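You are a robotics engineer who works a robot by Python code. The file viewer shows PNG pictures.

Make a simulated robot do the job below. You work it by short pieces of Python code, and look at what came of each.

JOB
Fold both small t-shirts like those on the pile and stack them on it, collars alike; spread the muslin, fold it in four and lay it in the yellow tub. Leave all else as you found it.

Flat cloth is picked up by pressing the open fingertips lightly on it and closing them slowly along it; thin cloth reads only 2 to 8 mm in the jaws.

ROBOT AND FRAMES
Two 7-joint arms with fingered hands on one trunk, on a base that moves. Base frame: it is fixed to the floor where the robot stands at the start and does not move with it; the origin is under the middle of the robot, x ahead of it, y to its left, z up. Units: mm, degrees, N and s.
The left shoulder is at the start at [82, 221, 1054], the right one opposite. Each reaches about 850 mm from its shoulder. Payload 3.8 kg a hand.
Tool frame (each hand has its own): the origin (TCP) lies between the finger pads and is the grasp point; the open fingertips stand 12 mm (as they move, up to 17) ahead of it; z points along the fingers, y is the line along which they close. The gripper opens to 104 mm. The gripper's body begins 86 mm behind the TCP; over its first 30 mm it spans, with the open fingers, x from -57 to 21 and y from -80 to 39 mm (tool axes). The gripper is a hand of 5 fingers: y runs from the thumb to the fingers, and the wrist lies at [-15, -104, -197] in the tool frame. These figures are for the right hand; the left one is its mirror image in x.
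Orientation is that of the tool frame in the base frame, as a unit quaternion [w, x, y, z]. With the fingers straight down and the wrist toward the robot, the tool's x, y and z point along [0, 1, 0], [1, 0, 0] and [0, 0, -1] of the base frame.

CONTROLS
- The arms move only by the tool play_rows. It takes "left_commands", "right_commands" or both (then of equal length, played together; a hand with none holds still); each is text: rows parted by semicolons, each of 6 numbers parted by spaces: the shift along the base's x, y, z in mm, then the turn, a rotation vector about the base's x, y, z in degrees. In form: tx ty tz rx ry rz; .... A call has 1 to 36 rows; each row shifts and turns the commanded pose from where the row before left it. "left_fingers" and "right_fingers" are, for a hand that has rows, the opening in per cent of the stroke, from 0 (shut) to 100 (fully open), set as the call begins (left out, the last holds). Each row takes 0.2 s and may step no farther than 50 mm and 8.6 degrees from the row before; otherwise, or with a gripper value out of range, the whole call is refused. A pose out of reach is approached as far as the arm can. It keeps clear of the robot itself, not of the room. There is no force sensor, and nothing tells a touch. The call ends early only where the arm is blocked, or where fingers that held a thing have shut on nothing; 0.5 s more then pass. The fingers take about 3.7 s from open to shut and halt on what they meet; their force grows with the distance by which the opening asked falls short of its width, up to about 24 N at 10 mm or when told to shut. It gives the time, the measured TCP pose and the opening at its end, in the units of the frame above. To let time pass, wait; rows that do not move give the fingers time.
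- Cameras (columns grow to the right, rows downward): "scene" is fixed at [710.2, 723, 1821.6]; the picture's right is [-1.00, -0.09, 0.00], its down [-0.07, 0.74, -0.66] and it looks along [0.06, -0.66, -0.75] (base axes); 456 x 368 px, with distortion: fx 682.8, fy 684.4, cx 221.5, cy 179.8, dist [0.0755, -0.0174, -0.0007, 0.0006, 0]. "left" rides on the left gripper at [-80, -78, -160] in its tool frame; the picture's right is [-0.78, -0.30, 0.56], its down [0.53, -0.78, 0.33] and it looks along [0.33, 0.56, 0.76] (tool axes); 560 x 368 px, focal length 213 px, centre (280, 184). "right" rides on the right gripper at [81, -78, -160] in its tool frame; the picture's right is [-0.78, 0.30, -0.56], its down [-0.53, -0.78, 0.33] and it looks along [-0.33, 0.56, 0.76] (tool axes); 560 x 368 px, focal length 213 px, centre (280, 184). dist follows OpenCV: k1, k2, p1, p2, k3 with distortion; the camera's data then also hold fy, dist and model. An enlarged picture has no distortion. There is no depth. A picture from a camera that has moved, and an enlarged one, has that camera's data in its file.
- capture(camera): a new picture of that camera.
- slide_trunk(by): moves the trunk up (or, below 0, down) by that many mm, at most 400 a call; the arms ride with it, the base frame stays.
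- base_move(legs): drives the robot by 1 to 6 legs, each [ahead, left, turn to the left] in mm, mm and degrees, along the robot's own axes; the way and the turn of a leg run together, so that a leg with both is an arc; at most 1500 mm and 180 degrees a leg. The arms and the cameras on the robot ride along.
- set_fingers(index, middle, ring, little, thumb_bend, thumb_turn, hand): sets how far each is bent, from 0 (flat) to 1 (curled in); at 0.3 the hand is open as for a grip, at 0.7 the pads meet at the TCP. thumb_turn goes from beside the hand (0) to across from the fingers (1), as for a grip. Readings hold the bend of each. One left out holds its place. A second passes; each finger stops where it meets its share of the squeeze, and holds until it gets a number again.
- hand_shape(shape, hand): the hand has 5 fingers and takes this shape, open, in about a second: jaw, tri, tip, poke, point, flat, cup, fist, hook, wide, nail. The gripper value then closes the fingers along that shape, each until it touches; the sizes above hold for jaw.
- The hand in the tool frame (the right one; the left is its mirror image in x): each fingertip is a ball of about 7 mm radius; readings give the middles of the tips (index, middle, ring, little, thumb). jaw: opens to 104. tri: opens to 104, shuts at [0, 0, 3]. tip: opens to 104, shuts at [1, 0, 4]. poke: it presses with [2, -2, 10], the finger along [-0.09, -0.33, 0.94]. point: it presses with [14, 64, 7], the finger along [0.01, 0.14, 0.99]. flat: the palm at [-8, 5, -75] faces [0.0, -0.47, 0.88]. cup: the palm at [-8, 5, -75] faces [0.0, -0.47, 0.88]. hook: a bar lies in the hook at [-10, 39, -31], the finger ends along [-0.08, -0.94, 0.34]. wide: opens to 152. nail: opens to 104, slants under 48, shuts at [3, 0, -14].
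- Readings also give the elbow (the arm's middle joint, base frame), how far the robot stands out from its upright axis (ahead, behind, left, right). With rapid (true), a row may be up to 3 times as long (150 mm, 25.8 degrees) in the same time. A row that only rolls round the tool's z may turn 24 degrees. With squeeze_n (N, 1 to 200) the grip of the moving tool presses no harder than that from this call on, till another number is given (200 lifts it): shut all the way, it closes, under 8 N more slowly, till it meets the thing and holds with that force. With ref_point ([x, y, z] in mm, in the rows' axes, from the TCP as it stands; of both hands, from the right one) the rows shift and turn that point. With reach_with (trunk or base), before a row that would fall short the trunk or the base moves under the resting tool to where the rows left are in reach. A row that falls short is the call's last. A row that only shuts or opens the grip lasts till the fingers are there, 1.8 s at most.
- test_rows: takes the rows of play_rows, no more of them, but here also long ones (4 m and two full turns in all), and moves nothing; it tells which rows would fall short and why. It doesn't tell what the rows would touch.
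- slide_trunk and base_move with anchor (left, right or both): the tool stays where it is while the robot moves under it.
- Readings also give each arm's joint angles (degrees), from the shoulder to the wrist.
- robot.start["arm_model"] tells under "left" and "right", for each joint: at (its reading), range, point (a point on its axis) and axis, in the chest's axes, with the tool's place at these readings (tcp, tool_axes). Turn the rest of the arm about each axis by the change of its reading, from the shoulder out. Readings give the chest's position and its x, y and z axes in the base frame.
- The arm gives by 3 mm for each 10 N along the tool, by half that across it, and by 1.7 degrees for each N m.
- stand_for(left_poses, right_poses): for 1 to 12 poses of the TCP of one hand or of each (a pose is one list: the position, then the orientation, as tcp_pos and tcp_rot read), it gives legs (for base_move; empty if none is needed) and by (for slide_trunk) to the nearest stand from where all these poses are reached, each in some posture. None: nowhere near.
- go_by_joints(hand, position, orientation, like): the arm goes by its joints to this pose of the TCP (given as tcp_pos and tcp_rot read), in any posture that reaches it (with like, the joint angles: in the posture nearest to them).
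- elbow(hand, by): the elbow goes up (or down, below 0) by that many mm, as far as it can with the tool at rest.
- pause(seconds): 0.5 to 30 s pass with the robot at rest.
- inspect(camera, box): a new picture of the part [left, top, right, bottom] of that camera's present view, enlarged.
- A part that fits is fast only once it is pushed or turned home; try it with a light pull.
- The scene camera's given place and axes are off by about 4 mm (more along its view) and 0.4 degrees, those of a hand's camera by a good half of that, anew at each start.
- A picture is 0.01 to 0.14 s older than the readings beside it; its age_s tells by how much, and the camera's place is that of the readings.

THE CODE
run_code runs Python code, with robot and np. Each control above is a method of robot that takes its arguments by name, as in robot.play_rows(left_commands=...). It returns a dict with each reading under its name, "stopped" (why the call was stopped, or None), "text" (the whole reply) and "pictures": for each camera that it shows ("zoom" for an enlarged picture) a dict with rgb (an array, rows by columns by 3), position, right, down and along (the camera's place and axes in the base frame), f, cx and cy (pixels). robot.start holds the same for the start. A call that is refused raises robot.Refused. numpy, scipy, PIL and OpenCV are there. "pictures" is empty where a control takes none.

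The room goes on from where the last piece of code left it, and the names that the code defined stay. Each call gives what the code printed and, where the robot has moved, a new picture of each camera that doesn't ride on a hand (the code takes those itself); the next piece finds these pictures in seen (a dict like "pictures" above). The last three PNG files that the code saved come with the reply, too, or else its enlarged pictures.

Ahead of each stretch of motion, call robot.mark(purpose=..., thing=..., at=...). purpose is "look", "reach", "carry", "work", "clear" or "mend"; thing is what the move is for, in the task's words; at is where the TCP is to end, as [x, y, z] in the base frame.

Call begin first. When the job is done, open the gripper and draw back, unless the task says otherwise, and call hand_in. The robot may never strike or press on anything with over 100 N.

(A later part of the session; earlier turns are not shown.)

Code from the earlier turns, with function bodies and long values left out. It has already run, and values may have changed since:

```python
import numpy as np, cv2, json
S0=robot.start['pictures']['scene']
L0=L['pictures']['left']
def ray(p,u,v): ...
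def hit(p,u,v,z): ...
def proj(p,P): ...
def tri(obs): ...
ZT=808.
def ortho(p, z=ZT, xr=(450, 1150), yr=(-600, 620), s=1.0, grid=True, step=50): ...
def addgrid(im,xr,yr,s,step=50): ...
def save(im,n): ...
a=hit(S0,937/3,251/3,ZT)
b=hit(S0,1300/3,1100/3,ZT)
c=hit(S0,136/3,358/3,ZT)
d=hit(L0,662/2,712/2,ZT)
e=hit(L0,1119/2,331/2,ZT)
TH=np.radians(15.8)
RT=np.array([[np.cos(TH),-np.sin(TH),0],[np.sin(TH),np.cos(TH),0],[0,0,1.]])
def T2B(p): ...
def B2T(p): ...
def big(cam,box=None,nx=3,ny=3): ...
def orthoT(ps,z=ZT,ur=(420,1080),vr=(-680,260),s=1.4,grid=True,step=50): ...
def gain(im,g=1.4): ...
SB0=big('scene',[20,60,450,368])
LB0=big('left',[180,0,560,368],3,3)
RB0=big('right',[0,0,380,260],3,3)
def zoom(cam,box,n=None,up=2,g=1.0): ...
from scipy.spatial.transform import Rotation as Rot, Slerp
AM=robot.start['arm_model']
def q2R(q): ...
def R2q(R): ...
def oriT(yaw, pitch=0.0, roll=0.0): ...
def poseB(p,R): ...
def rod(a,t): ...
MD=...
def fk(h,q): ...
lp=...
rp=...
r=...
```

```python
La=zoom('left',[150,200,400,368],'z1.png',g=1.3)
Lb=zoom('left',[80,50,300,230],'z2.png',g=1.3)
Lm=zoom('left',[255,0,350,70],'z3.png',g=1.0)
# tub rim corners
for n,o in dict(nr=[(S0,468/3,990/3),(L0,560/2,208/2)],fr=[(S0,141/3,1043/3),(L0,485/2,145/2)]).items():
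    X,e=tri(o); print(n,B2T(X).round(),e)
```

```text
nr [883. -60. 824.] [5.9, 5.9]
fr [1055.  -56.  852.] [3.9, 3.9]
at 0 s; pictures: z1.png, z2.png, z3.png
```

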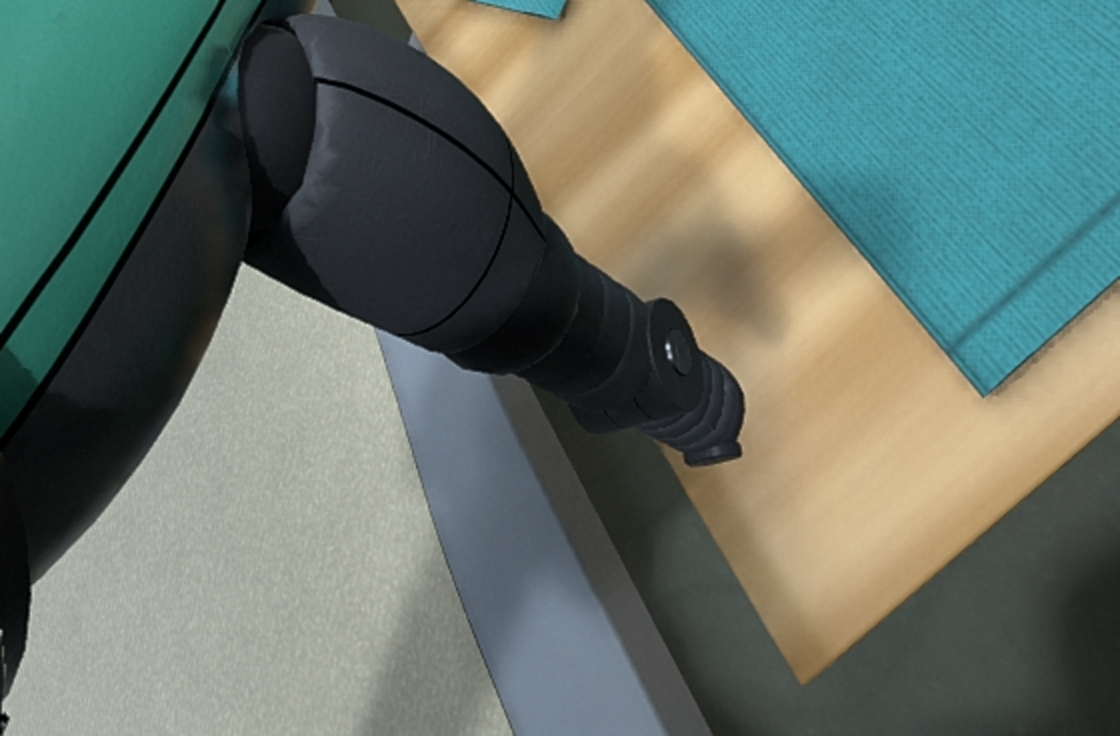

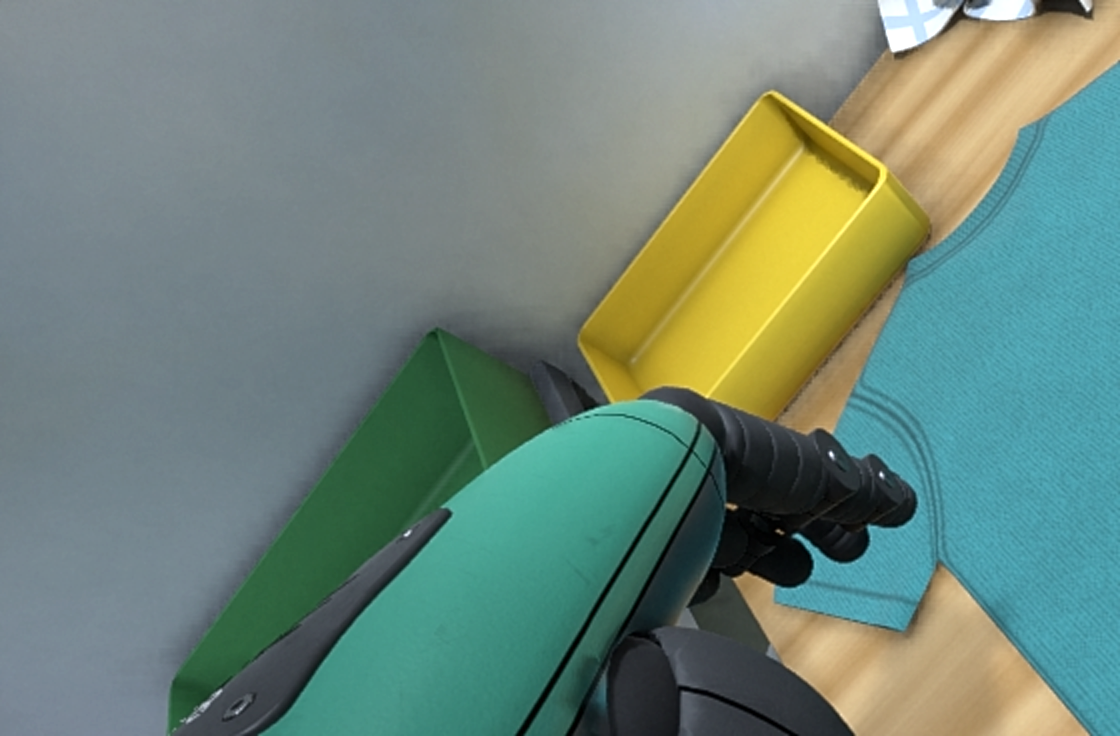

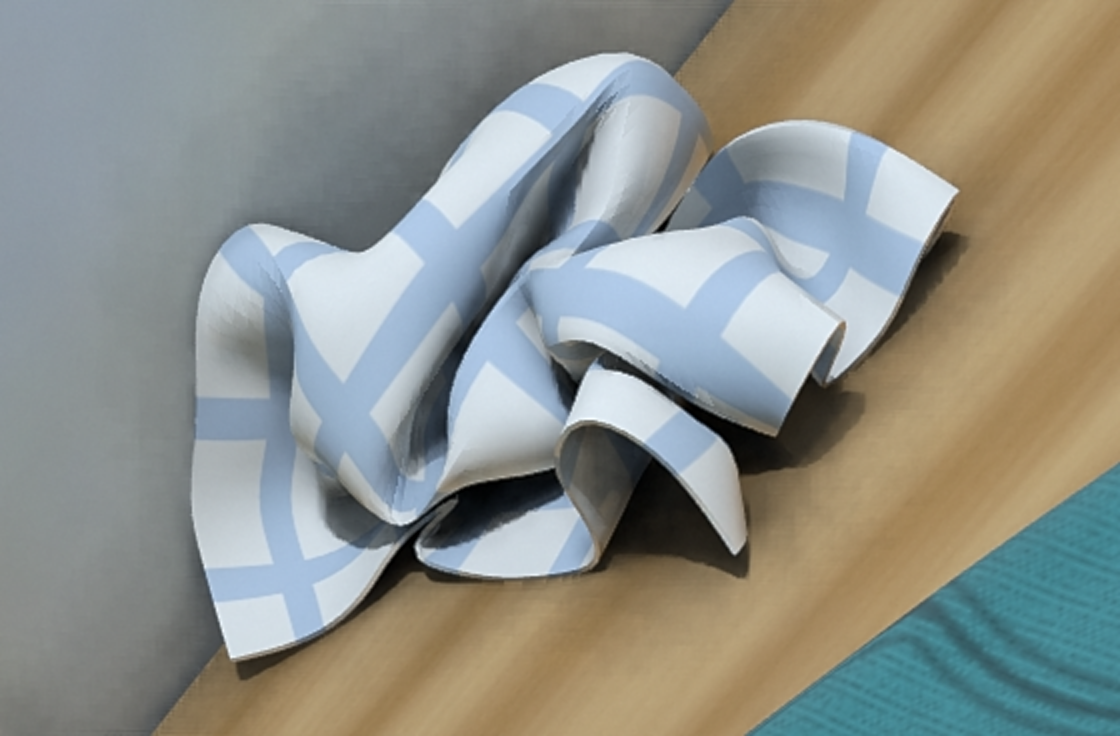

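```python
def chestT(u,v,head=0,z=1064,pitch=14.7,x=45):
    Rz=Rot.from_euler('z',head,degrees=True).as_matrix()
    return np.array([u,v,0])+Rz@np.array([x,0,z]), Rz@Rot.from_euler('y',pitch,degrees=True).as_matrix()
def ik(h,p,R,ch,q0=None,it=60,center=0.0):
    m=MD[h]; c,Rc=ch; pc=Rc.T@(np.array(p,float)-c); Rr=Rc.T@R
    q=np.array(m['at'] if q0 is None else q0,float); lo=m['rg'][:,0]; hi=m['rg'][:,1]
    for k in range(it):
        t,Rt,pts,axs=fk(h,q)
        e=np.r_[pc-t,200*Rot.from_matrix(Rr@Rt.T).as_rotvec()]
        if np.linalg.norm(e)<0.3 and (center==0 or k>25): break
        J=np.vstack([np.cross(axs,t-pts).T,200*axs.T])
        w=np.ones(7)
        for _ in range(2):
            Jw=J*w; Jp=(Jw.T@np.linalg.inv(Jw@Jw.T+25*np.eye(6)))*w[:,None]
            dq=Jp@e
            if center:
                g=np.exp(-(q-lo)/12)-np.exp(-(hi-q)/12)
                n=np.linalg.svd(J)[2][-1]; dq=dq+n*np.clip(center*(n@g),-.1,.1)
            dq=np.degrees(dq); dq*=min(1,15/np.abs(dq).max())
            bad=((q+dq<lo)&(q<lo+.1))|((q+dq>hi)&(q>hi-.1))
            if not bad.any(): break
            w[bad]=0
        q=np.clip(q+dq,lo,hi)
    t,Rt,pts,axs=fk(h,q); err=np.linalg.norm(np.r_[pc-t,200*Rot.from_matrix(Rr@Rt.T).as_rotvec()])
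    return q,err,float(np.min(np.minimum(q-lo,hi-q))),c+Rc@pts[3]
def show(h,p,o,ch,q0=None):
    q,e,mg,el=ik(h,p,oriT(*o),ch,q0,center=0.5); print(h,p,o,'err %.0f marg %.0f'%(e,mg),q.round(),el.round()); return q
for z,pt,x in((1064,14.7,45),(1200,5,10)):
    ch=chestT(205,-80,0,z,pt,x); print('--',z)
    show('left',[790,130,820],(-90,),ch); show('left',[790,-100,830],(-90,),ch); show('left',[790,-100,830],(-90,-40),ch)
    show('right',[510,55,820],(90,),ch); show('right',[510,-50,830],(90,30),ch)
    show('left',[510,55,820],(-90,),ch); show('left',[510,-50,830],(-90,-40),ch);show('right',[790,130,820],(90,),ch);show('right',[790,-100,830],(90,30),ch)
    show('left',[850,-10,820],(0,),ch); show('left',[510,-10,830],(0,),ch); show('left',[510,-10,830],(-45,),ch)
    show('right',[510,-80,820],(180,),ch);show('right',[510,-80,820],(150,),ch)
```

```text
-- 1064
left [790, 130, 820] (-90,) err 0 marg 31 [ 80.  46. -58.  76. 104. -84. -66.] [494. 336. 977.]
left [790, -100, 830] (-90,) err 0 marg 41 [ 86.  21. -65.  73.  93. -74. -45.] [560. 218. 975.]
left [790, -100, 830] (-90, -40) err 0 marg 19 [106.  -4. -93.  47.  91. -91. -39.] [ 578.   91. 1057.]
right [510, 55, 820] (90,) err 0 marg 21 [ 83.  19. -80. 123.  67. -67.  11.] [ 554. -371.  951.]
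right [510, -50, 830] (90, 30) err 0 marg 3 [ 50.  60. -60. 141.  91. -34. -34.] [ 398. -542.  927.]
left [510, 55, 820] (-90,) err 7 marg 0 [ 60.  83. -54. 144. 103. -59. -37.] [ 343.  428. 1025.]
left [510, -50, 830] (-90, -40) err 0 marg 18 [115.  22. -99. 126.  96. -83.  12.] [ 566.  226. 1101.]
right [790, 130, 820] (90,) err 0 marg 7 [ 97. -16. -78.  32. 101. -65. -49.] [ 560. -194. 1021.]
right [790, -100, 830] (90, 30) err 0 marg 48 [ 68.  31. -49.  75. 115. -67. -68.] [ 510. -432.  913.]
left [850, -10, 820] (0,) err 0 marg 37 [ 85.  30. -71.  91.  42. -78.  58.] [544. 262. 974.]
left [510, -10, 830] (0,) err 48 marg 0 [ 132.   23. -112.  144.   73.  -86.  122.] [ 541.  231. 1173.]
left [510, -10, 830] (-45,) err 53 marg 0 [106.  58. -95. 144.  73. -63.  43.] [ 466.  375. 1055.]
right [510, -80, 820] (180,) err 182 marg 0 [ 152.    6. -147.  113.  164.  -63.  172.] [ 506. -313. 1251.]
right [510, -80, 820] (150,) err 0 marg 26 [ 86.  34. -79. 118. 111. -83. -67.] [ 536. -438.  978.]
-- 1200
left [790, 130, 820] (-90,) err 0 marg 39 [ 64.  33. -60.  50. 100. -76. -85.] [ 484.  278. 1075.]
left [790, -100, 830] (-90,) err 0 marg 33 [ 69.  10. -69.  47.  94. -65. -65.] [ 522.  164. 1077.]
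left [790, -100, 830] (-90, -40) err 18 marg 8 [ 78. -15. -85.  23.  73. -80. -51.] [ 519.   38. 1121.]
right [510, 55, 820] (90,) err 0 marg 35 [ 60.  21. -88. 109.  57. -53.  -3.] [ 486. -376. 1033.]
right [510, -50, 830] (90, 30) err 0 marg 26 [ 40.  53. -76. 118. 109. -26. -70.] [ 373. -517. 1038.]
left [510, 55, 820] (-90,) err 0 marg 16 [ 35.  71. -61. 128.  84. -49. -46.] [ 326.  409. 1100.]
left [510, -50, 830] (-90, -40) err 0 marg 30 [  79.   23. -101.  114.   69.  -84.    4.] [ 523.  226. 1113.]
right [790, 130, 820] (90,) err 91 marg 0 [ 74. -23. -69.   2.  95. -58. -73.] [ 499. -162. 1114.]
right [790, -100, 830] (90, 30) err 0 marg 37 [ 58.  16. -53.  39. 119. -70. -96.] [ 496. -357. 1040.]
left [850, -10, 820] (0,) err 0 marg 44 [ 64.  21. -73.  71.  32. -61.  55.] [ 501.  222. 1060.]
left [510, -10, 830] (0,) err 0 marg 3 [ 46.  47. -90. 141.   5. -94.  90.] [ 400.  334. 1031.]
left [510, -10, 830] (-45,) err 0 marg 3 [ 35.  62. -72. 141.  24. -57.  37.] [ 344.  386. 1061.]
right [510, -80, 820] (180,) err 139 marg 0 [  -6.  -23.  -23.  112.  -27. -115.  172.] [ 230. -176.  932.]
right [510, -80, 820] (150,) err 0 marg 36 [ 63.  30. -85. 102.  98. -79. -83.] [ 483. -421. 1058.]
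at 0 s; pictures: none, as the robot has not moved
```

```python
for su,z,pt,x in ((175,1064,14.7,45),(190,1064,14.7,45),(205,1110,11,33),(220,1150,8,22)):
    ch=chestT(su,-80,0,z,pt,x); print('--',su,z)
    q=show('left',[765,-273,820],(-90,),ch); q=show('left',[765,-273,820],(-70,),ch);q=show('left',[765,-70,835],(-80,40),ch,q)
    q=show('right',[512,-203,820],(90,),ch); q=show('right',[512,-170,850],(90,-30),ch,q); q=show('right',[512,-135,835],(90,-65),ch,q)
```

```text
-- 175 1064
left [765, -273, 820] (-90,) err 0 marg 11 [ 95. -12. -76.  36.  98. -66. -49.] [ 535.   52. 1016.]
left [765, -273, 820] (-70,) err 0 marg 19 [ 93.  -4. -76.  55.  81. -59. -15.] [ 542.   91. 1000.]
left [765, -70, 835] (-80, 40) err 0 marg 46 [ 59.  34. -45.  83. 118. -53. -69.] [452. 286. 888.]
right [512, -203, 820] (90,) err 0 marg 4 [ 60.  75. -52. 140.  99. -62. -34.] [ 340. -578. 1000.]
right [512, -170, 850] (90, -30) err 0 marg 11 [106.  45. -88. 133.  93. -85.  -2.] [ 484. -488. 1061.]
right [512, -135, 835] (90, -65) err 0 marg 24 [ 127.    5. -114.  110.  109.  -91.    6.] [ 535. -298. 1153.]
-- 190 1064
left [765, -273, 820] (-90,) err 0 marg 15 [ 94.  -8. -76.  45.  96. -65. -43.] [ 555.   71. 1008.]
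left [765, -273, 820] (-70,) err 0 marg 21 [ 92.  -2. -77.  61.  78. -59. -11.] [558. 102. 995.]
left [765, -70, 835] (-80, 40) err 0 marg 46 [ 58.  36. -45.  87. 118. -51. -67.] [458. 296. 886.]
right [512, -203, 820] (90,) err 0 marg 1 [ 59.  78. -52. 143.  99. -61. -33.] [ 345. -582. 1007.]
right [512, -170, 850] (90, -30) err 0 marg 8 [106.  46. -87. 136.  93. -85.   0.] [ 498. -490. 1061.]
right [512, -135, 835] (90, -65) err 0 marg 24 [ 127.    4. -113.  112.  109.  -91.    9.] [ 549. -297. 1155.]
-- 205 1110
left [765, -273, 820] (-90,) err 0 marg 14 [ 85.  -9. -77.  44.  94. -61. -46.] [ 553.   69. 1033.]
left [765, -273, 820] (-70,) err 0 marg 21 [ 83.  -2. -78.  60.  76. -55. -12.] [ 556.  101. 1020.]
left [765, -70, 835] (-80, 40) err 0 marg 45 [ 50.  34. -45.  84. 119. -51. -74.] [452. 288. 918.]
right [512, -203, 820] (90,) err 0 marg 3 [ 52.  78. -59. 141.  91. -55. -36.] [ 346. -581. 1046.]
right [512, -170, 850] (90, -30) err 0 marg 8 [ 92.  46. -88. 136.  83. -84.   0.] [ 499. -490. 1069.]
right [512, -135, 835] (90, -65) err 0 marg 25 [ 115.    3. -115.  111.  101.  -90.   12.] [ 564. -292. 1161.]
-- 220 1150
left [765, -273, 820] (-90,) err 0 marg 13 [ 79. -10. -78.  42.  93. -58. -49.] [ 550.   64. 1056.]
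left [765, -273, 820] (-70,) err 0 marg 20 [ 77.  -3. -80.  58.  74. -51. -14.] [ 553.   98. 1043.]
left [765, -70, 835] (-80, 40) err 0 marg 44 [ 43.  32. -45.  80. 120. -52. -81.] [448. 278. 946.]
right [512, -203, 820] (90,) err 0 marg 5 [ 46.  76. -64. 139.  85. -50. -38.] [ 350. -578. 1077.]
right [512, -170, 850] (90, -30) err 0 marg 8 [ 80.  46. -88. 136.  73. -84.  -1.] [ 495. -490. 1076.]
right [512, -135, 835] (90, -65) err 0 marg 25 [ 104.    3. -117.  109.   94.  -90.   13.] [ 574. -290. 1162.]
at 0 s; pictures: none, as the robot has not moved
```

```python
ST={}; CMD={}
def upd(r,sync=()):
    ST.update({k:v for k,v in r.items() if k not in('pictures',)})
    for h in sync: CMD[h]=meas(h)
    return r
def meas(h): return B2T(ST[h+'_tcp_pos']), RT.T@q2R(ST[h+'_tcp_rot'])
def ypr(R):
    R0=np.array([[0,1,0],[1,0,0],[0,0,-1.]]).T
    a=Rot.from_matrix(R@R0.T).as_euler('ZYX',degrees=True); return np.array([a[0],-a[1],a[2]])
def status(hs=('left','right'),tips=False):
    print('t',ST['clock'],'stopped',ST['stopped'],'base',B2T(list(ST['robot x, y, heading'][:2])+[0])[:2].round(),round(ST['robot x, y, heading'][2]-15.8,1),'chest',B2T(ST['chest position']).round(),ST['trunk travel left (down, up)'])
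    for h in hs:
        p,R=meas(h); d=(p-CMD[h][0]).round(1) if h in CMD else None
        print(' ',h,p.round(1),ypr(R).round(1),'dev',d,'w',ST[h+'_grip_width'],'q',np.round(ST[h+'_joint angles']),'elb',B2T(ST[h+'_elbow']).round())
        if tips: print('    tips',ST[h+'_fingertips'],ST[h+'_bend'])
def chest(): return B2T(ST['chest position']), RT.T@np.array(ST['chest axes']).T
def mark(purpose,thing,at): robot.mark(purpose=purpose,thing=thing,at=[float(round(x)) for x in T2B(at)])
def cap(c): return robot.capture(camera=c)['pictures'][c]
def drive(u,v,head):
    x,y,hd=ST['robot x, y, heading']; d=T2B([u,v,0])[:2]-np.array([x,y]); th=np.radians(head+15.8-hd)
    a=np.radians(hd)+th/2; k=np.sinc(th/2/np.pi)
    leg=[float((np.cos(a)*d[0]+np.sin(a)*d[1])/k),float((-np.sin(a)*d[0]+np.cos(a)*d[1])/k),float(np.degrees(th))]
    return leg
upd(robot.start,('left','right')); status()
leg=drive(180,-80,0); print(leg)
mark('reach','teal t-shirt',[690,-270,967])
r=upd(robot.base_move(legs=[leg]),('left','right')); status(); print(r['stands out'])
L1=cap('left'); R1=cap('right')
save(cv2.resize(np.vstack([L1['rgb'],R1['rgb']]),None,fx=1.7,fy=1.7,interpolation=cv2.INTER_CUBIC),'h.png')
save(orthoT(L1),'o2.png'); save(orthoT(R1),'o3.png')
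```

```text
t 0.0 stopped None base [-0.  2.] -15.9 chest [  42.  -12. 1064.] [-143.0, 313.0]
  left [554.9  55.5 978.9] [-16.4   0.1  -0.1] dev [0. 0. 0.] w 103.6 q [ 83.  57. -43. 122.  63. -98.  50.] elb [ 368.  369. 1009.]
  right [ 436.8 -319.   966.6] [-16.   -0.3   0.2] dev [0. 0. 0.] w 103.6 q [ 86.  58. -49. 125.  64. -97.  55.] elb [ 120. -509. 1017.]
[190.6223240934496, -56.93306960956261, 15.9]
t 2.3 stopped None base [178. -85.] 0.0 chest [ 222.  -84. 1064.] [-143.0, 313.0]
  left [697.2 120.5 979.7] [-0.6  0.1 -0.1] dev [0. 0. 0.] w 103.6 q [ 83.  57. -43. 122.  63. -98.  50.] elb [ 434.  371. 1009.]
  right [ 684.9 -272.2  967.5] [-0.3 -0.3  0. ] dev [0. 0. 0.] w 103.6 q [ 86.  58. -49. 125.  64. -97.  55.] elb [ 432. -540. 1017.]
[600.0, 370.0, 530.0, 530.0]
at 2 s; pictures: scene, h.png, o2.png, o3.png
```

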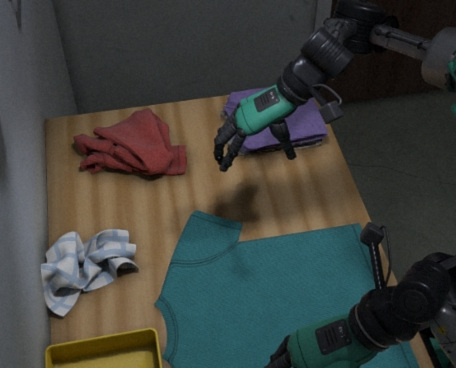

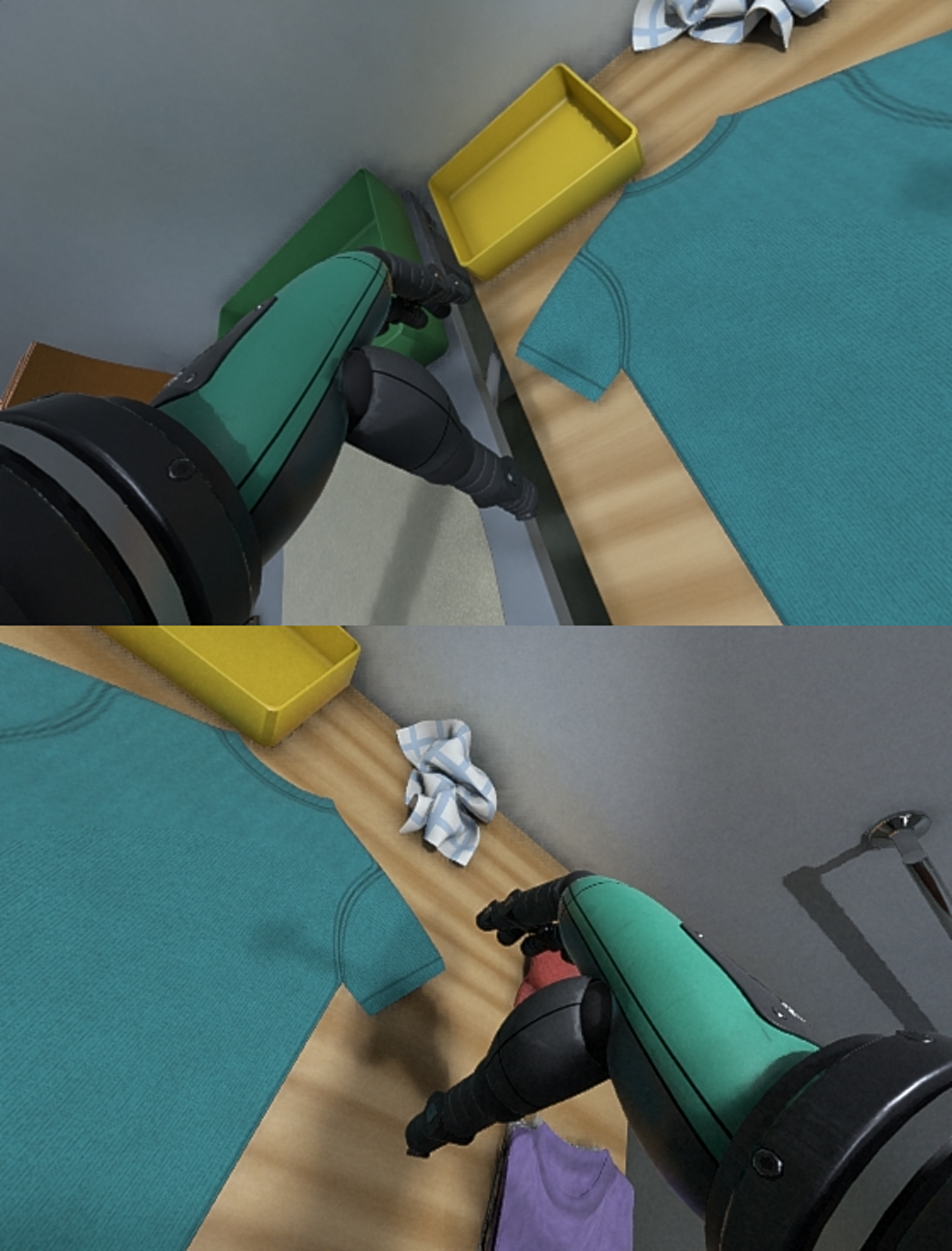

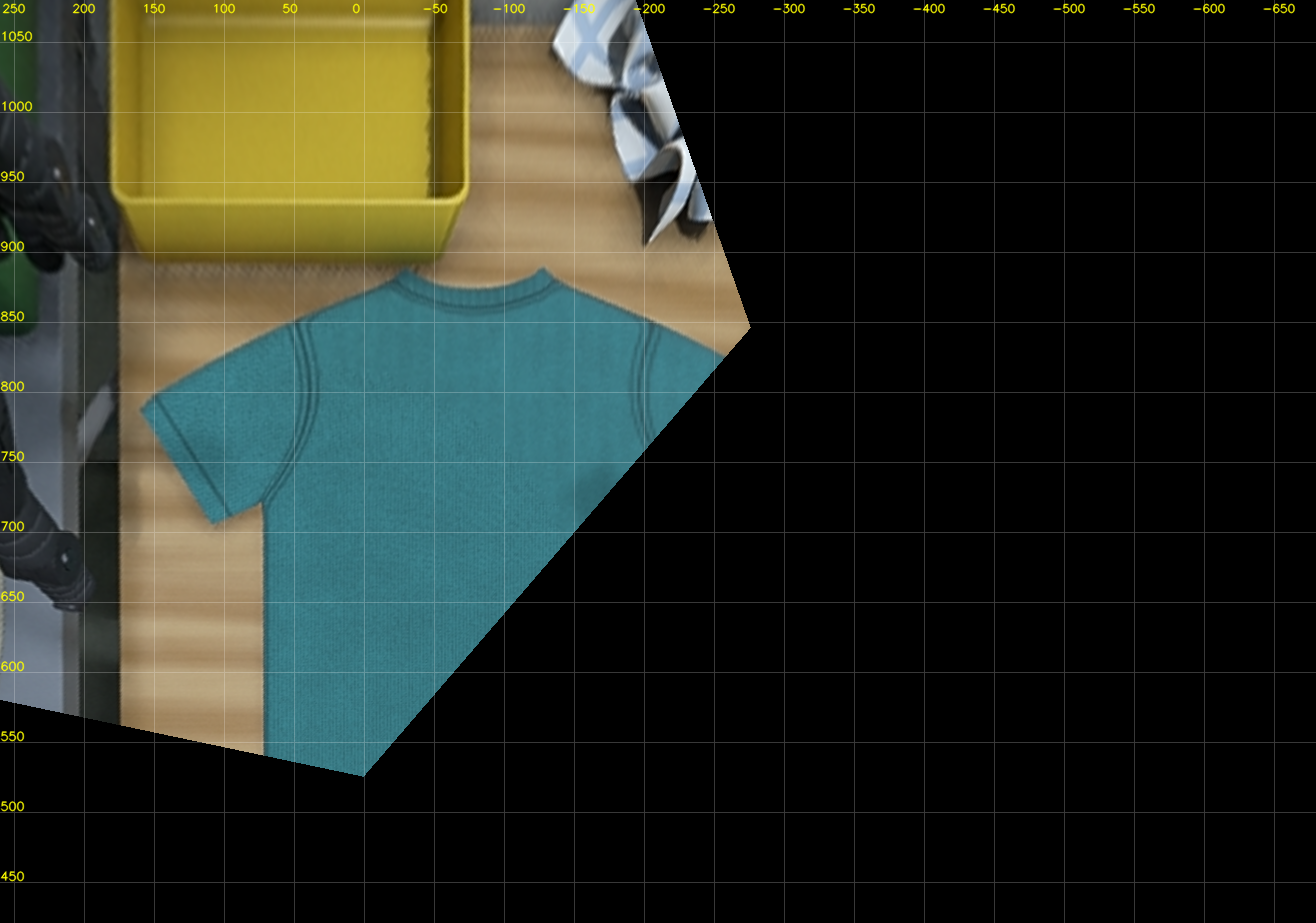

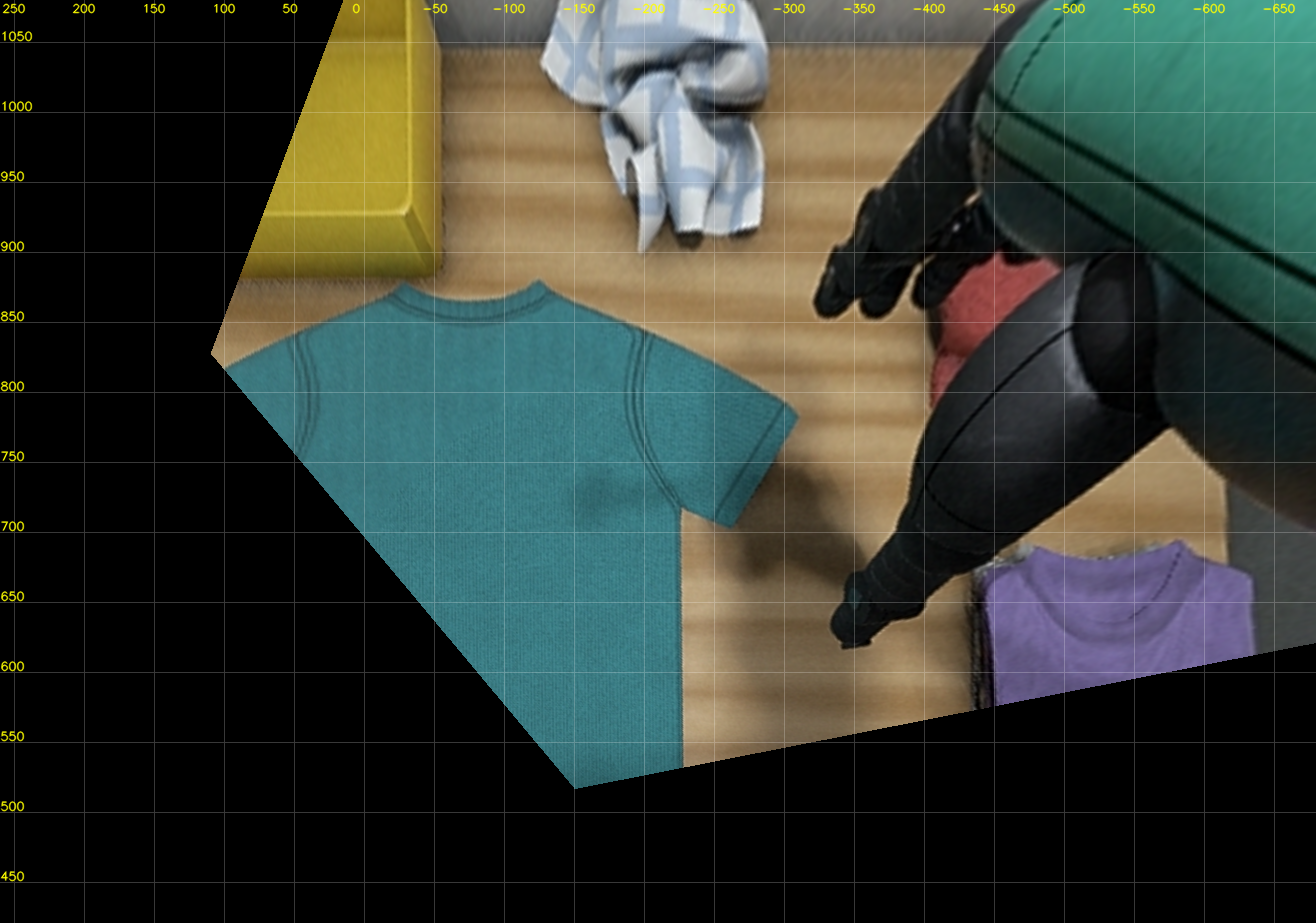

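```python
def ease(n,kind='s'):
    t=np.arange(1,n+1)/n
    if kind=='l' or n<3: return t
    s=t*t*(3-2*t); return 0.5*s+0.5*t
def seg(a,b,n,kind='l'):
    a=np.array(a,float); b=np.array(b,float); return [a+(b-a)*t for t in ease(n,kind)]
def P6(h): return np.r_[CMD[h][0],ypr(CMD[h][1])]
def six(p):
    p=list(p); return np.array(p+[0]*(6-len(p)),float)
def spline(h,wps,n,kind='s',start=None):
    # smooth path through waypoints (u,v,z,yaw,pitch,roll)
    from scipy.interpolate import PchipInterpolator
    W=np.array([P6(h) if start is None else six(start)]+[six(w) for w in wps])
    if abs(W[0,3]-W[1,3])>180: W[0,3]+=360*np.sign(W[1,3]-W[0,3])
    d=np.maximum(np.linalg.norm(np.diff(W[:,:3],axis=0),axis=1),5*np.linalg.norm(np.diff(W[:,3:],axis=0),axis=1))+1e-6
    s=np.r_[0,np.cumsum(d)]/d.sum()
    return list(PchipInterpolator(s,W)(ease(n,kind)))
def rows(h,ps):
    p,R=CMD[h]; out=[]
    for w in ps:
        w=six(w); R2=oriT(*w[3:]); d=T2B(w[:3]-p); rv=T2B(np.degrees(Rot.from_matrix(R2@R.T).as_rotvec()))
        out.append(' '.join('%.3f'%x for x in np.r_[d,rv])); p=w[:3]; R=R2
    return '; '.join(out),(p,R)
def pad(l,r):
    if l is not None and r is not None:
        n=max(len(l),len(r)); l=list(l)+[l[-1]]*(n-len(l)); r=list(r)+[r[-1]]*(n-len(r))
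    return l,r
def test(l=None,r=None):
    l,r=pad(l,r); kw={}
    for h,ps in(('left',l),('right',r)):
        if ps is not None:
            kw[h+'_commands']=rows(h,ps)[0]
            A=np.array([[float(x) for x in s.split()] for s in kw[h+'_commands'].split(';')])
            print(h,len(A),'max step %.1f mm %.1f deg'%(np.linalg.norm(A[:,:3],axis=1).max(),np.linalg.norm(A[:,3:],axis=1).max()))
    t=robot.test_rows(**kw); print(t['text']); return t
def play(l=None,r=None,lf=None,rf=None,quiet=False,tips=False,**kw):
    l,r=pad(l,r); new={}
    for h,ps,f in(('left',l,lf),('right',r,rf)):
        if ps is not None:
            kw[h+'_commands'],new[h]=rows(h,ps)
            if f is not None: kw[h+'_fingers']=float(f)
    res=upd(robot.play_rows(**kw)); CMD.update(new)
    if not quiet or res['stopped']: status([h for h in new],tips)
    if res['stopped']: print(res['text'][:600])
    return res
def hands(n='h.png',f=1.7,g=1.2):
    global LP,RP
    LP=cap('left'); RP=cap('right')
    save(gain(cv2.resize(np.vstack([LP['rgb'],RP['rgb']]),None,fx=f,fy=f,interpolation=cv2.INTER_CUBIC),g),n)
l=spline('left',[[740,-90,930,-45],[764,-272,842,-85]],16)
r_=spline('right',[[570,-225,920,55],[508,-200,842,90]],16)
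test(l,r_)
```

```text
left 16 max step 32.6 mm 6.6 deg
right 16 max step 18.0 mm 7.0 deg
every row is in reach
left fingertips at the last pose, as now bent (base frame): [[824.0, -110.0, 839.0], [841.0, -105.0, 838.0], [856.0, -100.0, 842.0], [870.0, -92.0, 861.0], [789.0, 1.0, 840.0]]
right fingertips at the last pose, as now bent (base frame): [[522.0, 0.0, 839.0], [538.0, 6.0, 838.0], [555.0, 10.0, 842.0], [570.0, 13.0, 861.0], [560.0, -111.0, 840.0]]
at 2 s; pictures: scene
```

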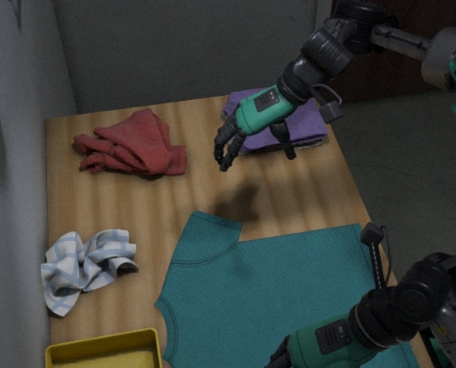

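```python
mark('reach','teal t-shirt, right sleeve and hem corner',[764,-272,822])
play(l,r_,lf=36,rf=32,tips=True)
hands()
def tipsT(h):
    p,R=meas(h); return p+np.array(ST[h+'_fingertips'])@R.T
print(tipsT('left').round(1)); print(tipsT('right').round(1))
```

```text
t 6.0 stopped None base [178. -85.] -0.1 chest [ 223.  -84. 1064.] [-143.0, 313.0]
  left [ 763.9 -273.2  841.3] [-85.1  -0.    0. ] dev [-0.1 -1.2 -0.7] w 37.5 q [ 92.  -8. -68.  47.  86. -68. -37.] elb [ 542.   68. 1004.]
    tips [[-6.3, 26.4, 4.0], [10.5, 25.6, 3.8], [26.9, 26.5, 0.7], [42.4, 29.4, -12.3], [0.8, -27.1, 2.9]] [0.56, 0.56, 0.56, 0.55, 0.56, 1.0]
  right [ 508.2 -199.9  841.7] [90.1 -0.1  0.1] dev [ 0.2  0.1 -0.3] w 33.6 q [ 60.  74. -47. 141. 100. -66. -30.] elb [ 347. -579.  995.]
    tips [[6.6, 23.8, 4.5], [-10.9, 24.0, 4.6], [-26.9, 24.7, 0.4], [-41.8, 25.6, -11.8], [-0.4, -23.2, 2.9]] [0.57, 0.57, 0.57, 0.57, 0.57, 1.0]
[[ 759.9 -300.1  837.3]
 [ 776.5 -297.8  837.5]
 [ 793.  -297.3  840.6]
 [ 808.6 -298.9  853.6]
 [ 762.3 -246.1  838.4]]
[[ 501.5 -176.1  837.2]
 [ 519.  -175.9  837. ]
 [ 535.  -175.2  841.2]
 [ 550.  -174.2  853.4]
 [ 508.6 -223.1  838.8]]
at 6 s; pictures: scene, h.png
```

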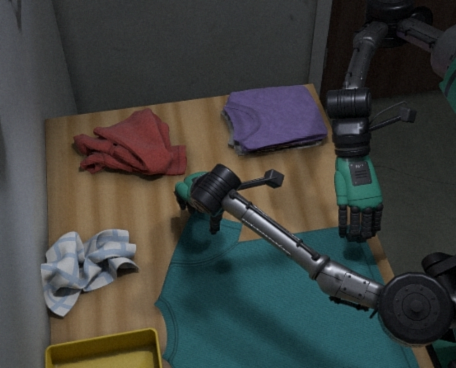

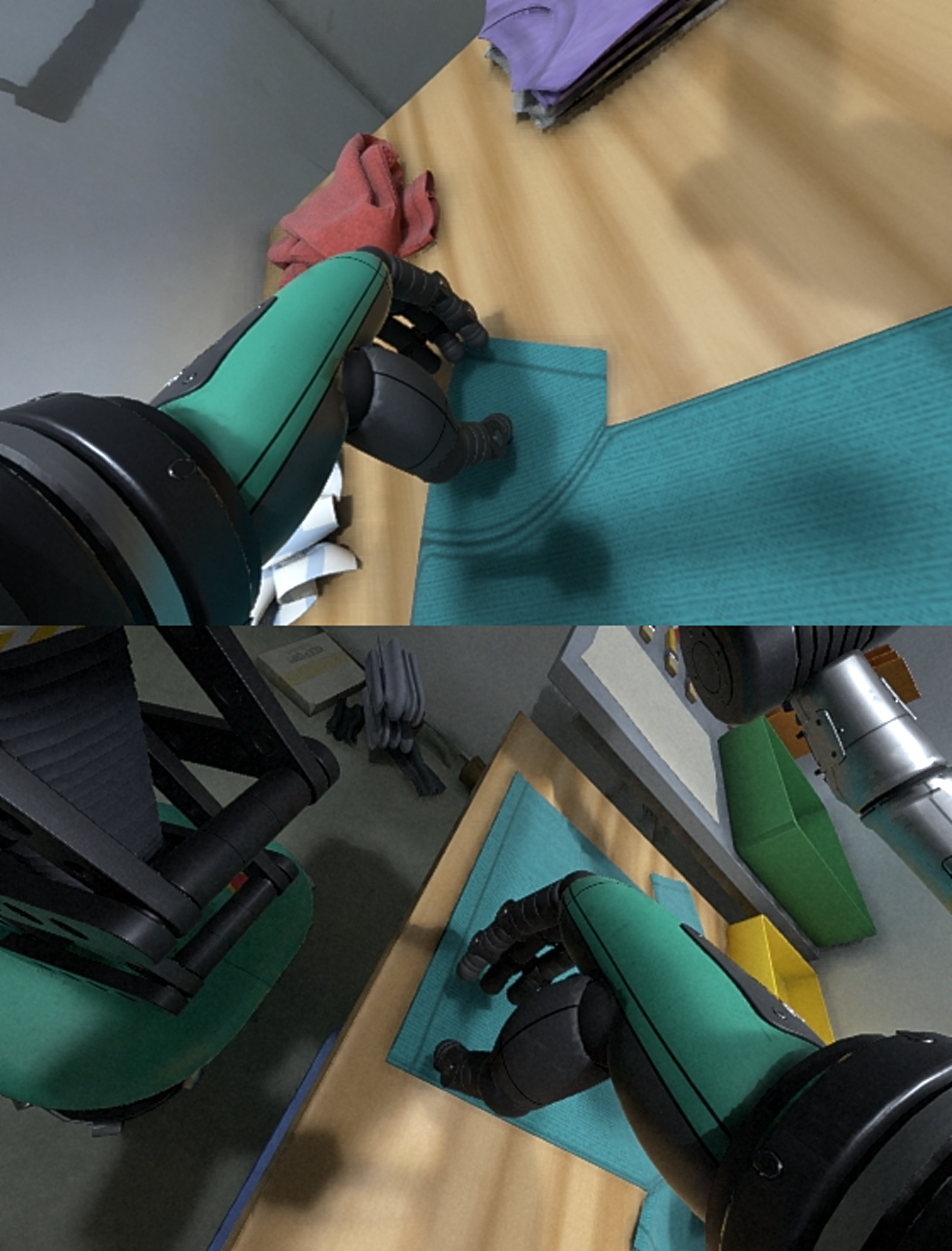

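```python
def local(ps,c,z=ZT,half=80,s=4,pts=None,step=20,g=1.4):
    ur=(c[0]-half,c[0]+half); vr=(c[1]-half,c[1]+half)
    im=gain(orthoT(ps,z,ur,vr,s,False),g); im=addgrid(im,ur,vr,s,step)
    if pts is not None:
        for p in pts: cv2.circle(im,(int((vr[1]-p[1])*s),int((ur[1]-p[0])*s)),int(7*s),(255,60,60),1,cv2.LINE_AA)
    return im
def zat(cam,P,half=50):
    p=cap(cam) ; uv,_=proj(p,T2B(P)); H,W=p['rgb'].shape[:2]; hw=half*W/H
    x0=int(np.clip(uv[0]-hw,0,W-2*hw)); y0=int(np.clip(uv[1]-half,0,H-2*half))
    return robot.inspect(camera=cam,box=[x0,y0,int(x0+2*hw),int(y0+2*half)])['pictures']['zoom']
L2,R2=LP,RP
a=zat('left',[750,-265,808],70); b=zat('right',[510,-200,808],70)
save(np.hstack([local([LP,a],(760,-270),809,pts=tipsT('left')[[0,1,2,4]]),local([RP,b],(520,-200),809,pts=tipsT('right')[[0,1,2,4]])]),'o1.png')
save(orthoT(LP,809),'o2.png'); save(orthoT(RP,809),'o3.png')
```

```text
at 6 s; pictures: o1.png, o2.png, o3.png
```

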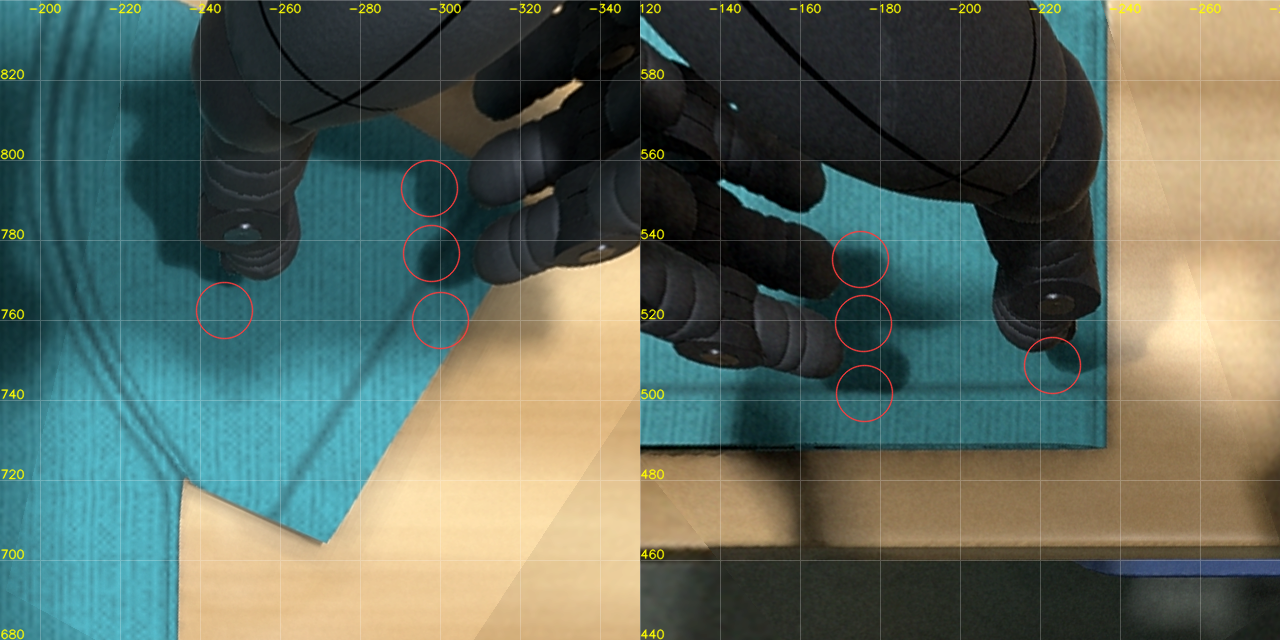

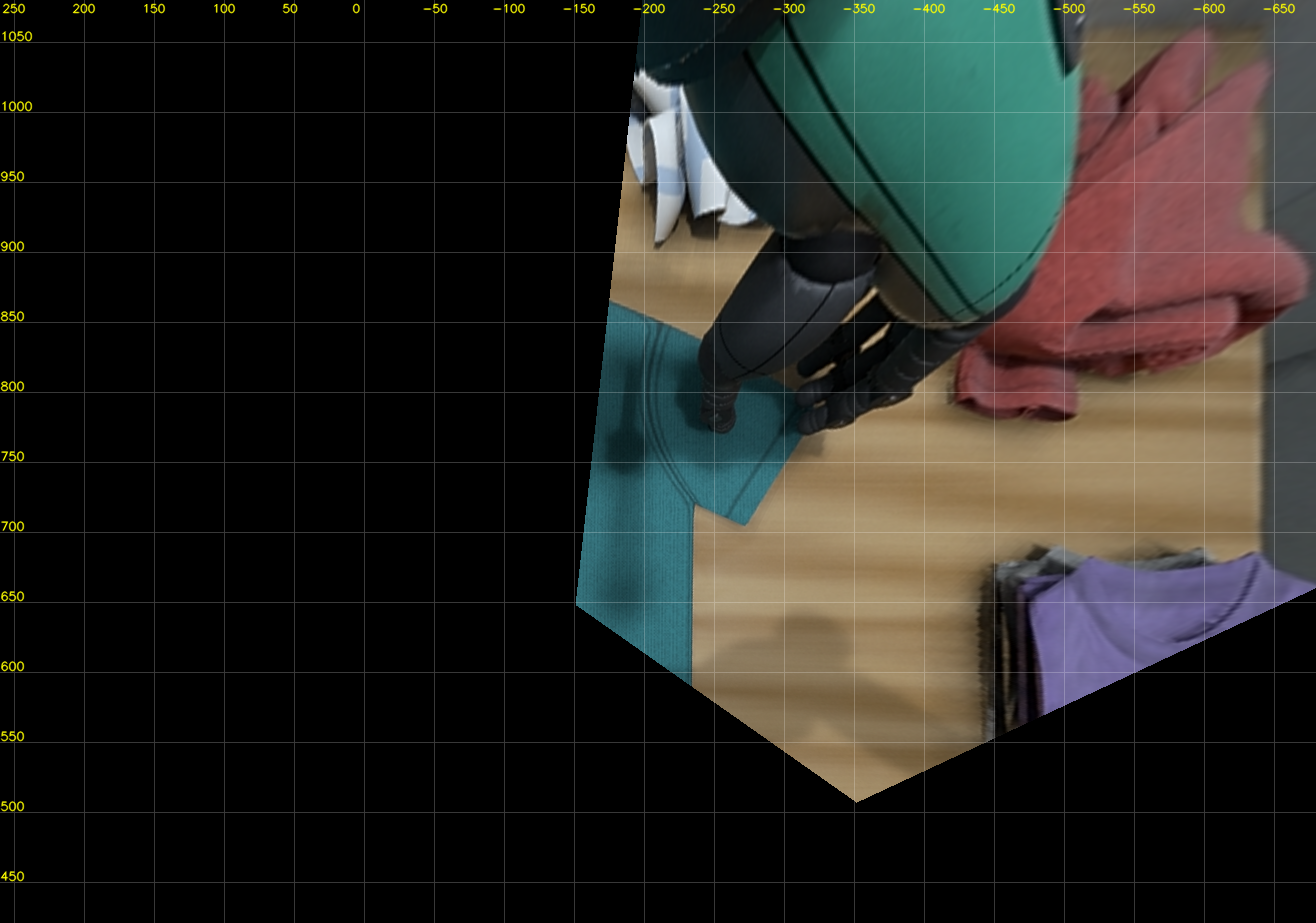

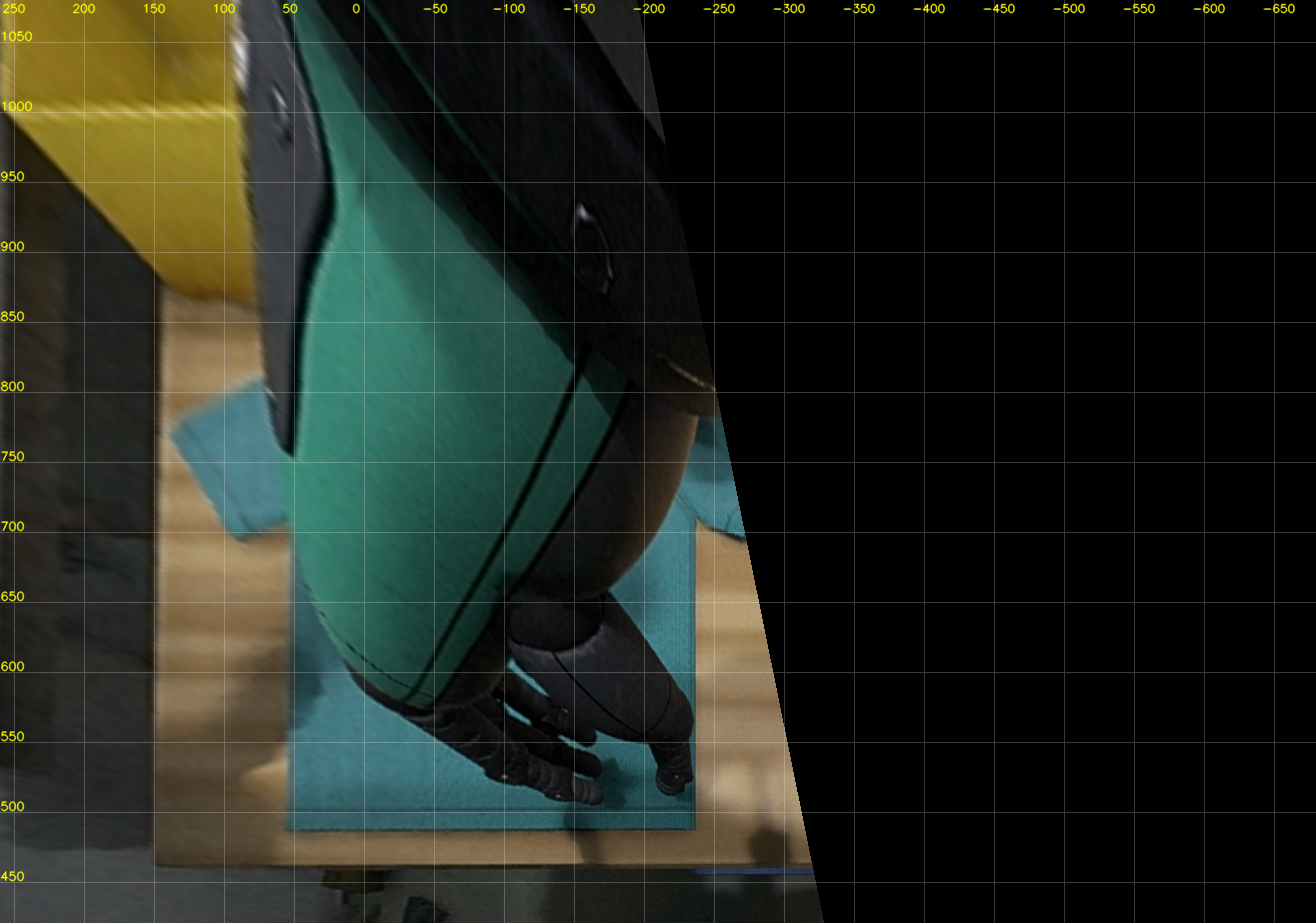

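```python
tl=np.array([763,-274,822,-85,1.2,0]); tr=np.array([508,-207,822,90,2,0])
play(seg(P6('left'),tl,4,'s'),seg(P6('right'),tr,4,'s'),tips=True)
tl[2]-=3; tr[2]-=3
play([tl],[tr],tips=True)
```

```text
t 7.3 stopped None base [178. -85.] -0.1 chest [ 223.  -84. 1064.] [-143.0, 313.0]
  left [ 763.6 -274.2  821.3] [-84.9   1.   -0.2] dev [ 0.6 -0.2 -0.7] w 37.5 q [ 93.  -7. -74.  47.  92. -63. -38.] elb [ 544.   74. 1003.]
    tips [[-6.3, 26.4, 4.0], [10.5, 25.6, 3.8], [26.9, 26.5, 0.7], [42.4, 29.4, -12.3], [0.8, -27.1, 2.9]] [0.56, 0.56, 0.56, 0.55, 0.56, 1.0]
  right [ 509.3 -207.4  821.3] [90.1  1.9  0.3] dev [ 1.3 -0.4 -0.7] w 33.6 q [ 56.  77. -48. 140. 101. -61. -36.] elb [ 332. -584. 1002.]
    tips [[6.6, 23.8, 4.5], [-10.9, 24.0, 4.6], [-26.9, 24.7, 0.4], [-41.8, 25.6, -11.8], [-0.4, -23.2, 2.9]] [0.57, 0.57, 0.57, 0.57, 0.57, 1.0]
t 8.0 stopped None base [178. -85.] -0.1 chest [ 222.  -84. 1064.] [-143.0, 313.0]
  left [ 763.2 -274.3  819. ] [-84.9   1.   -0.2] dev [ 0.2 -0.3  0. ] w 37.5 q [ 94.  -7. -76.  47.  95. -62. -38.] elb [ 544.   75. 1006.]
    tips [[-6.3, 26.4, 4.0], [10.5, 25.6, 3.8], [26.9, 26.5, 0.7], [42.4, 29.4, -12.3], [0.8, -27.1, 2.9]] [0.56, 0.56, 0.56, 0.55, 0.56, 1.0]
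  right [ 508.3 -207.3  818.3] [90.1  1.9  0.2] dev [ 0.3 -0.3 -0.7] w 33.6 q [ 55.  77. -48. 141. 100. -60. -36.] elb [ 331. -585. 1002.]
    tips [[6.6, 23.8, 4.5], [-10.9, 24.0, 4.6], [-26.9, 24.7, 0.4], [-41.8, 25.6, -11.8], [-0.4, -23.2, 2.9]] [0.57, 0.57, 0.57, 0.57, 0.57, 1.0]
at 8 s; pictures: scene
```

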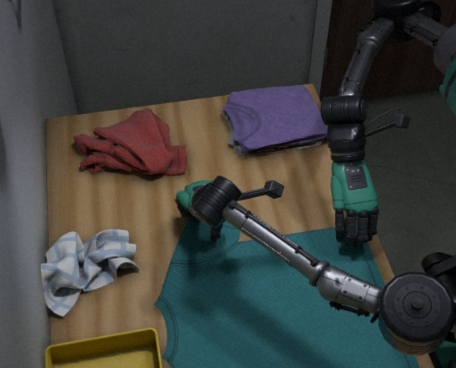

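```python
def tipview(n='t.png',half=42,g=1.6,hs=('left','right')):
    ims=[gain(zat(h,meas(h)[0]+[0,0,-6],half)['rgb'],g) for h in hs]
    w=min(i.shape[1] for i in ims)
    save(cv2.resize(np.vstack([i[:,:w] for i in ims]),None,fx=1.7,fy=1.7,interpolation=cv2.INTER_CUBIC),n)
tipview()
```

```text
at 8 s; pictures: t.png
```

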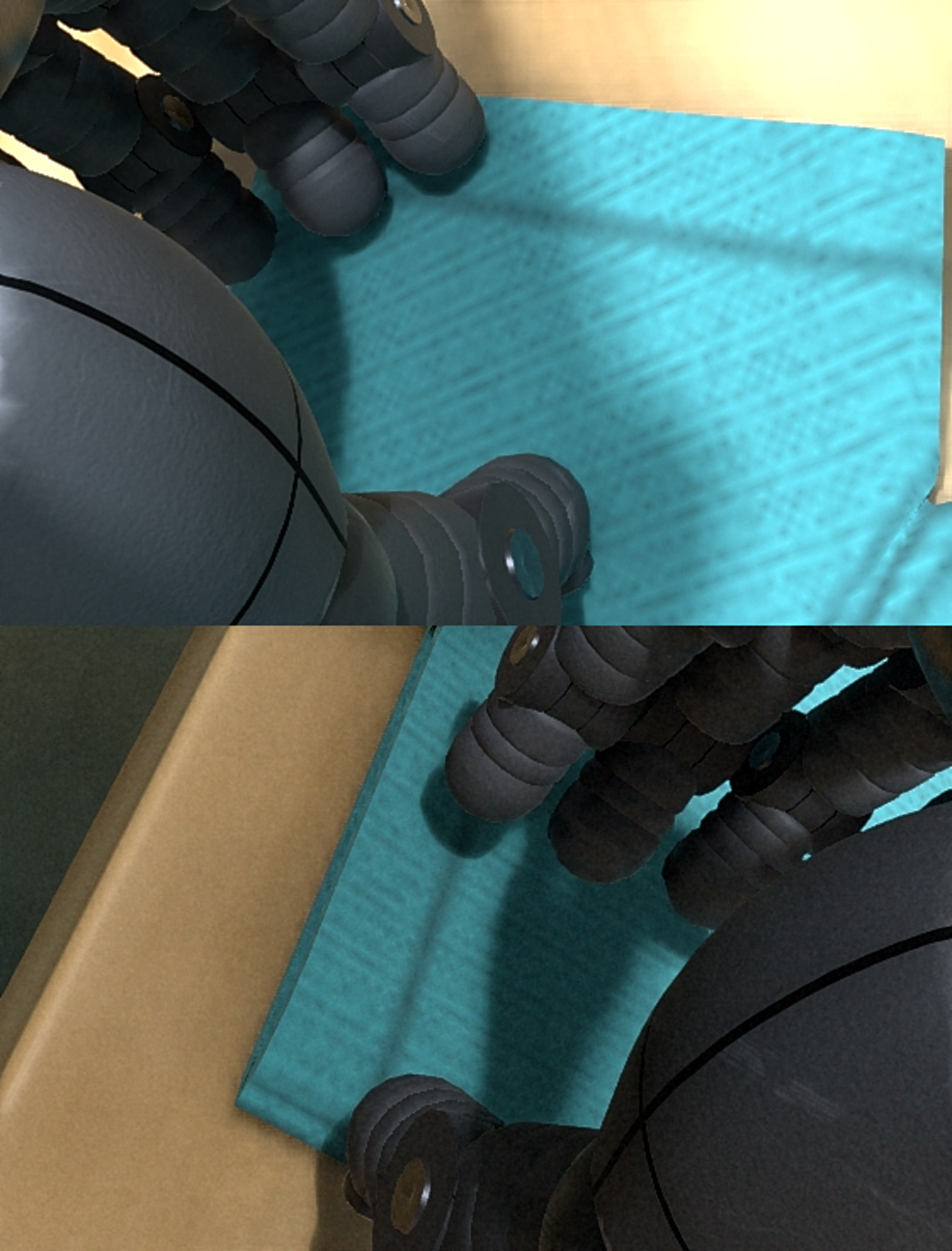

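```python
tl[2]-=2.5; tr[2]-=3.5
play([tl],[tr],tips=True); tipview()
```

```text
t 8.6 stopped None base [178. -85.] -0.1 chest [ 222.  -84. 1063.] [-143.0, 313.0]
  left [ 763.4 -274.6  818.3] [-84.9   1.1  -0.1] dev [ 0.4 -0.6  1.8] w 38.4 q [ 94.  -6. -78.  47.  96. -61. -38.] elb [ 545.   76. 1009.]
    tips [[-6.3, 25.5, 4.1], [10.5, 25.6, 3.8], [26.9, 26.5, 0.7], [42.4, 29.4, -12.3], [0.8, -27.1, 2.9]] [0.56, 0.56, 0.56, 0.55, 0.55, 1.0]
  right [ 507.9 -207.5  814.4] [90.1  1.9  0.2] dev [-0.1 -0.5 -0.6] w 33.6 q [ 55.  77. -49. 140. 100. -60. -37.] elb [ 330. -585. 1000.]
    tips [[6.6, 23.8, 4.5], [-10.9, 24.0, 4.6], [-26.9, 24.7, 0.4], [-41.8, 25.6, -11.8], [-0.4, -23.2, 2.9]] [0.57, 0.57, 0.57, 0.57, 0.57, 1.0]
at 9 s; pictures: scene, t.png
```

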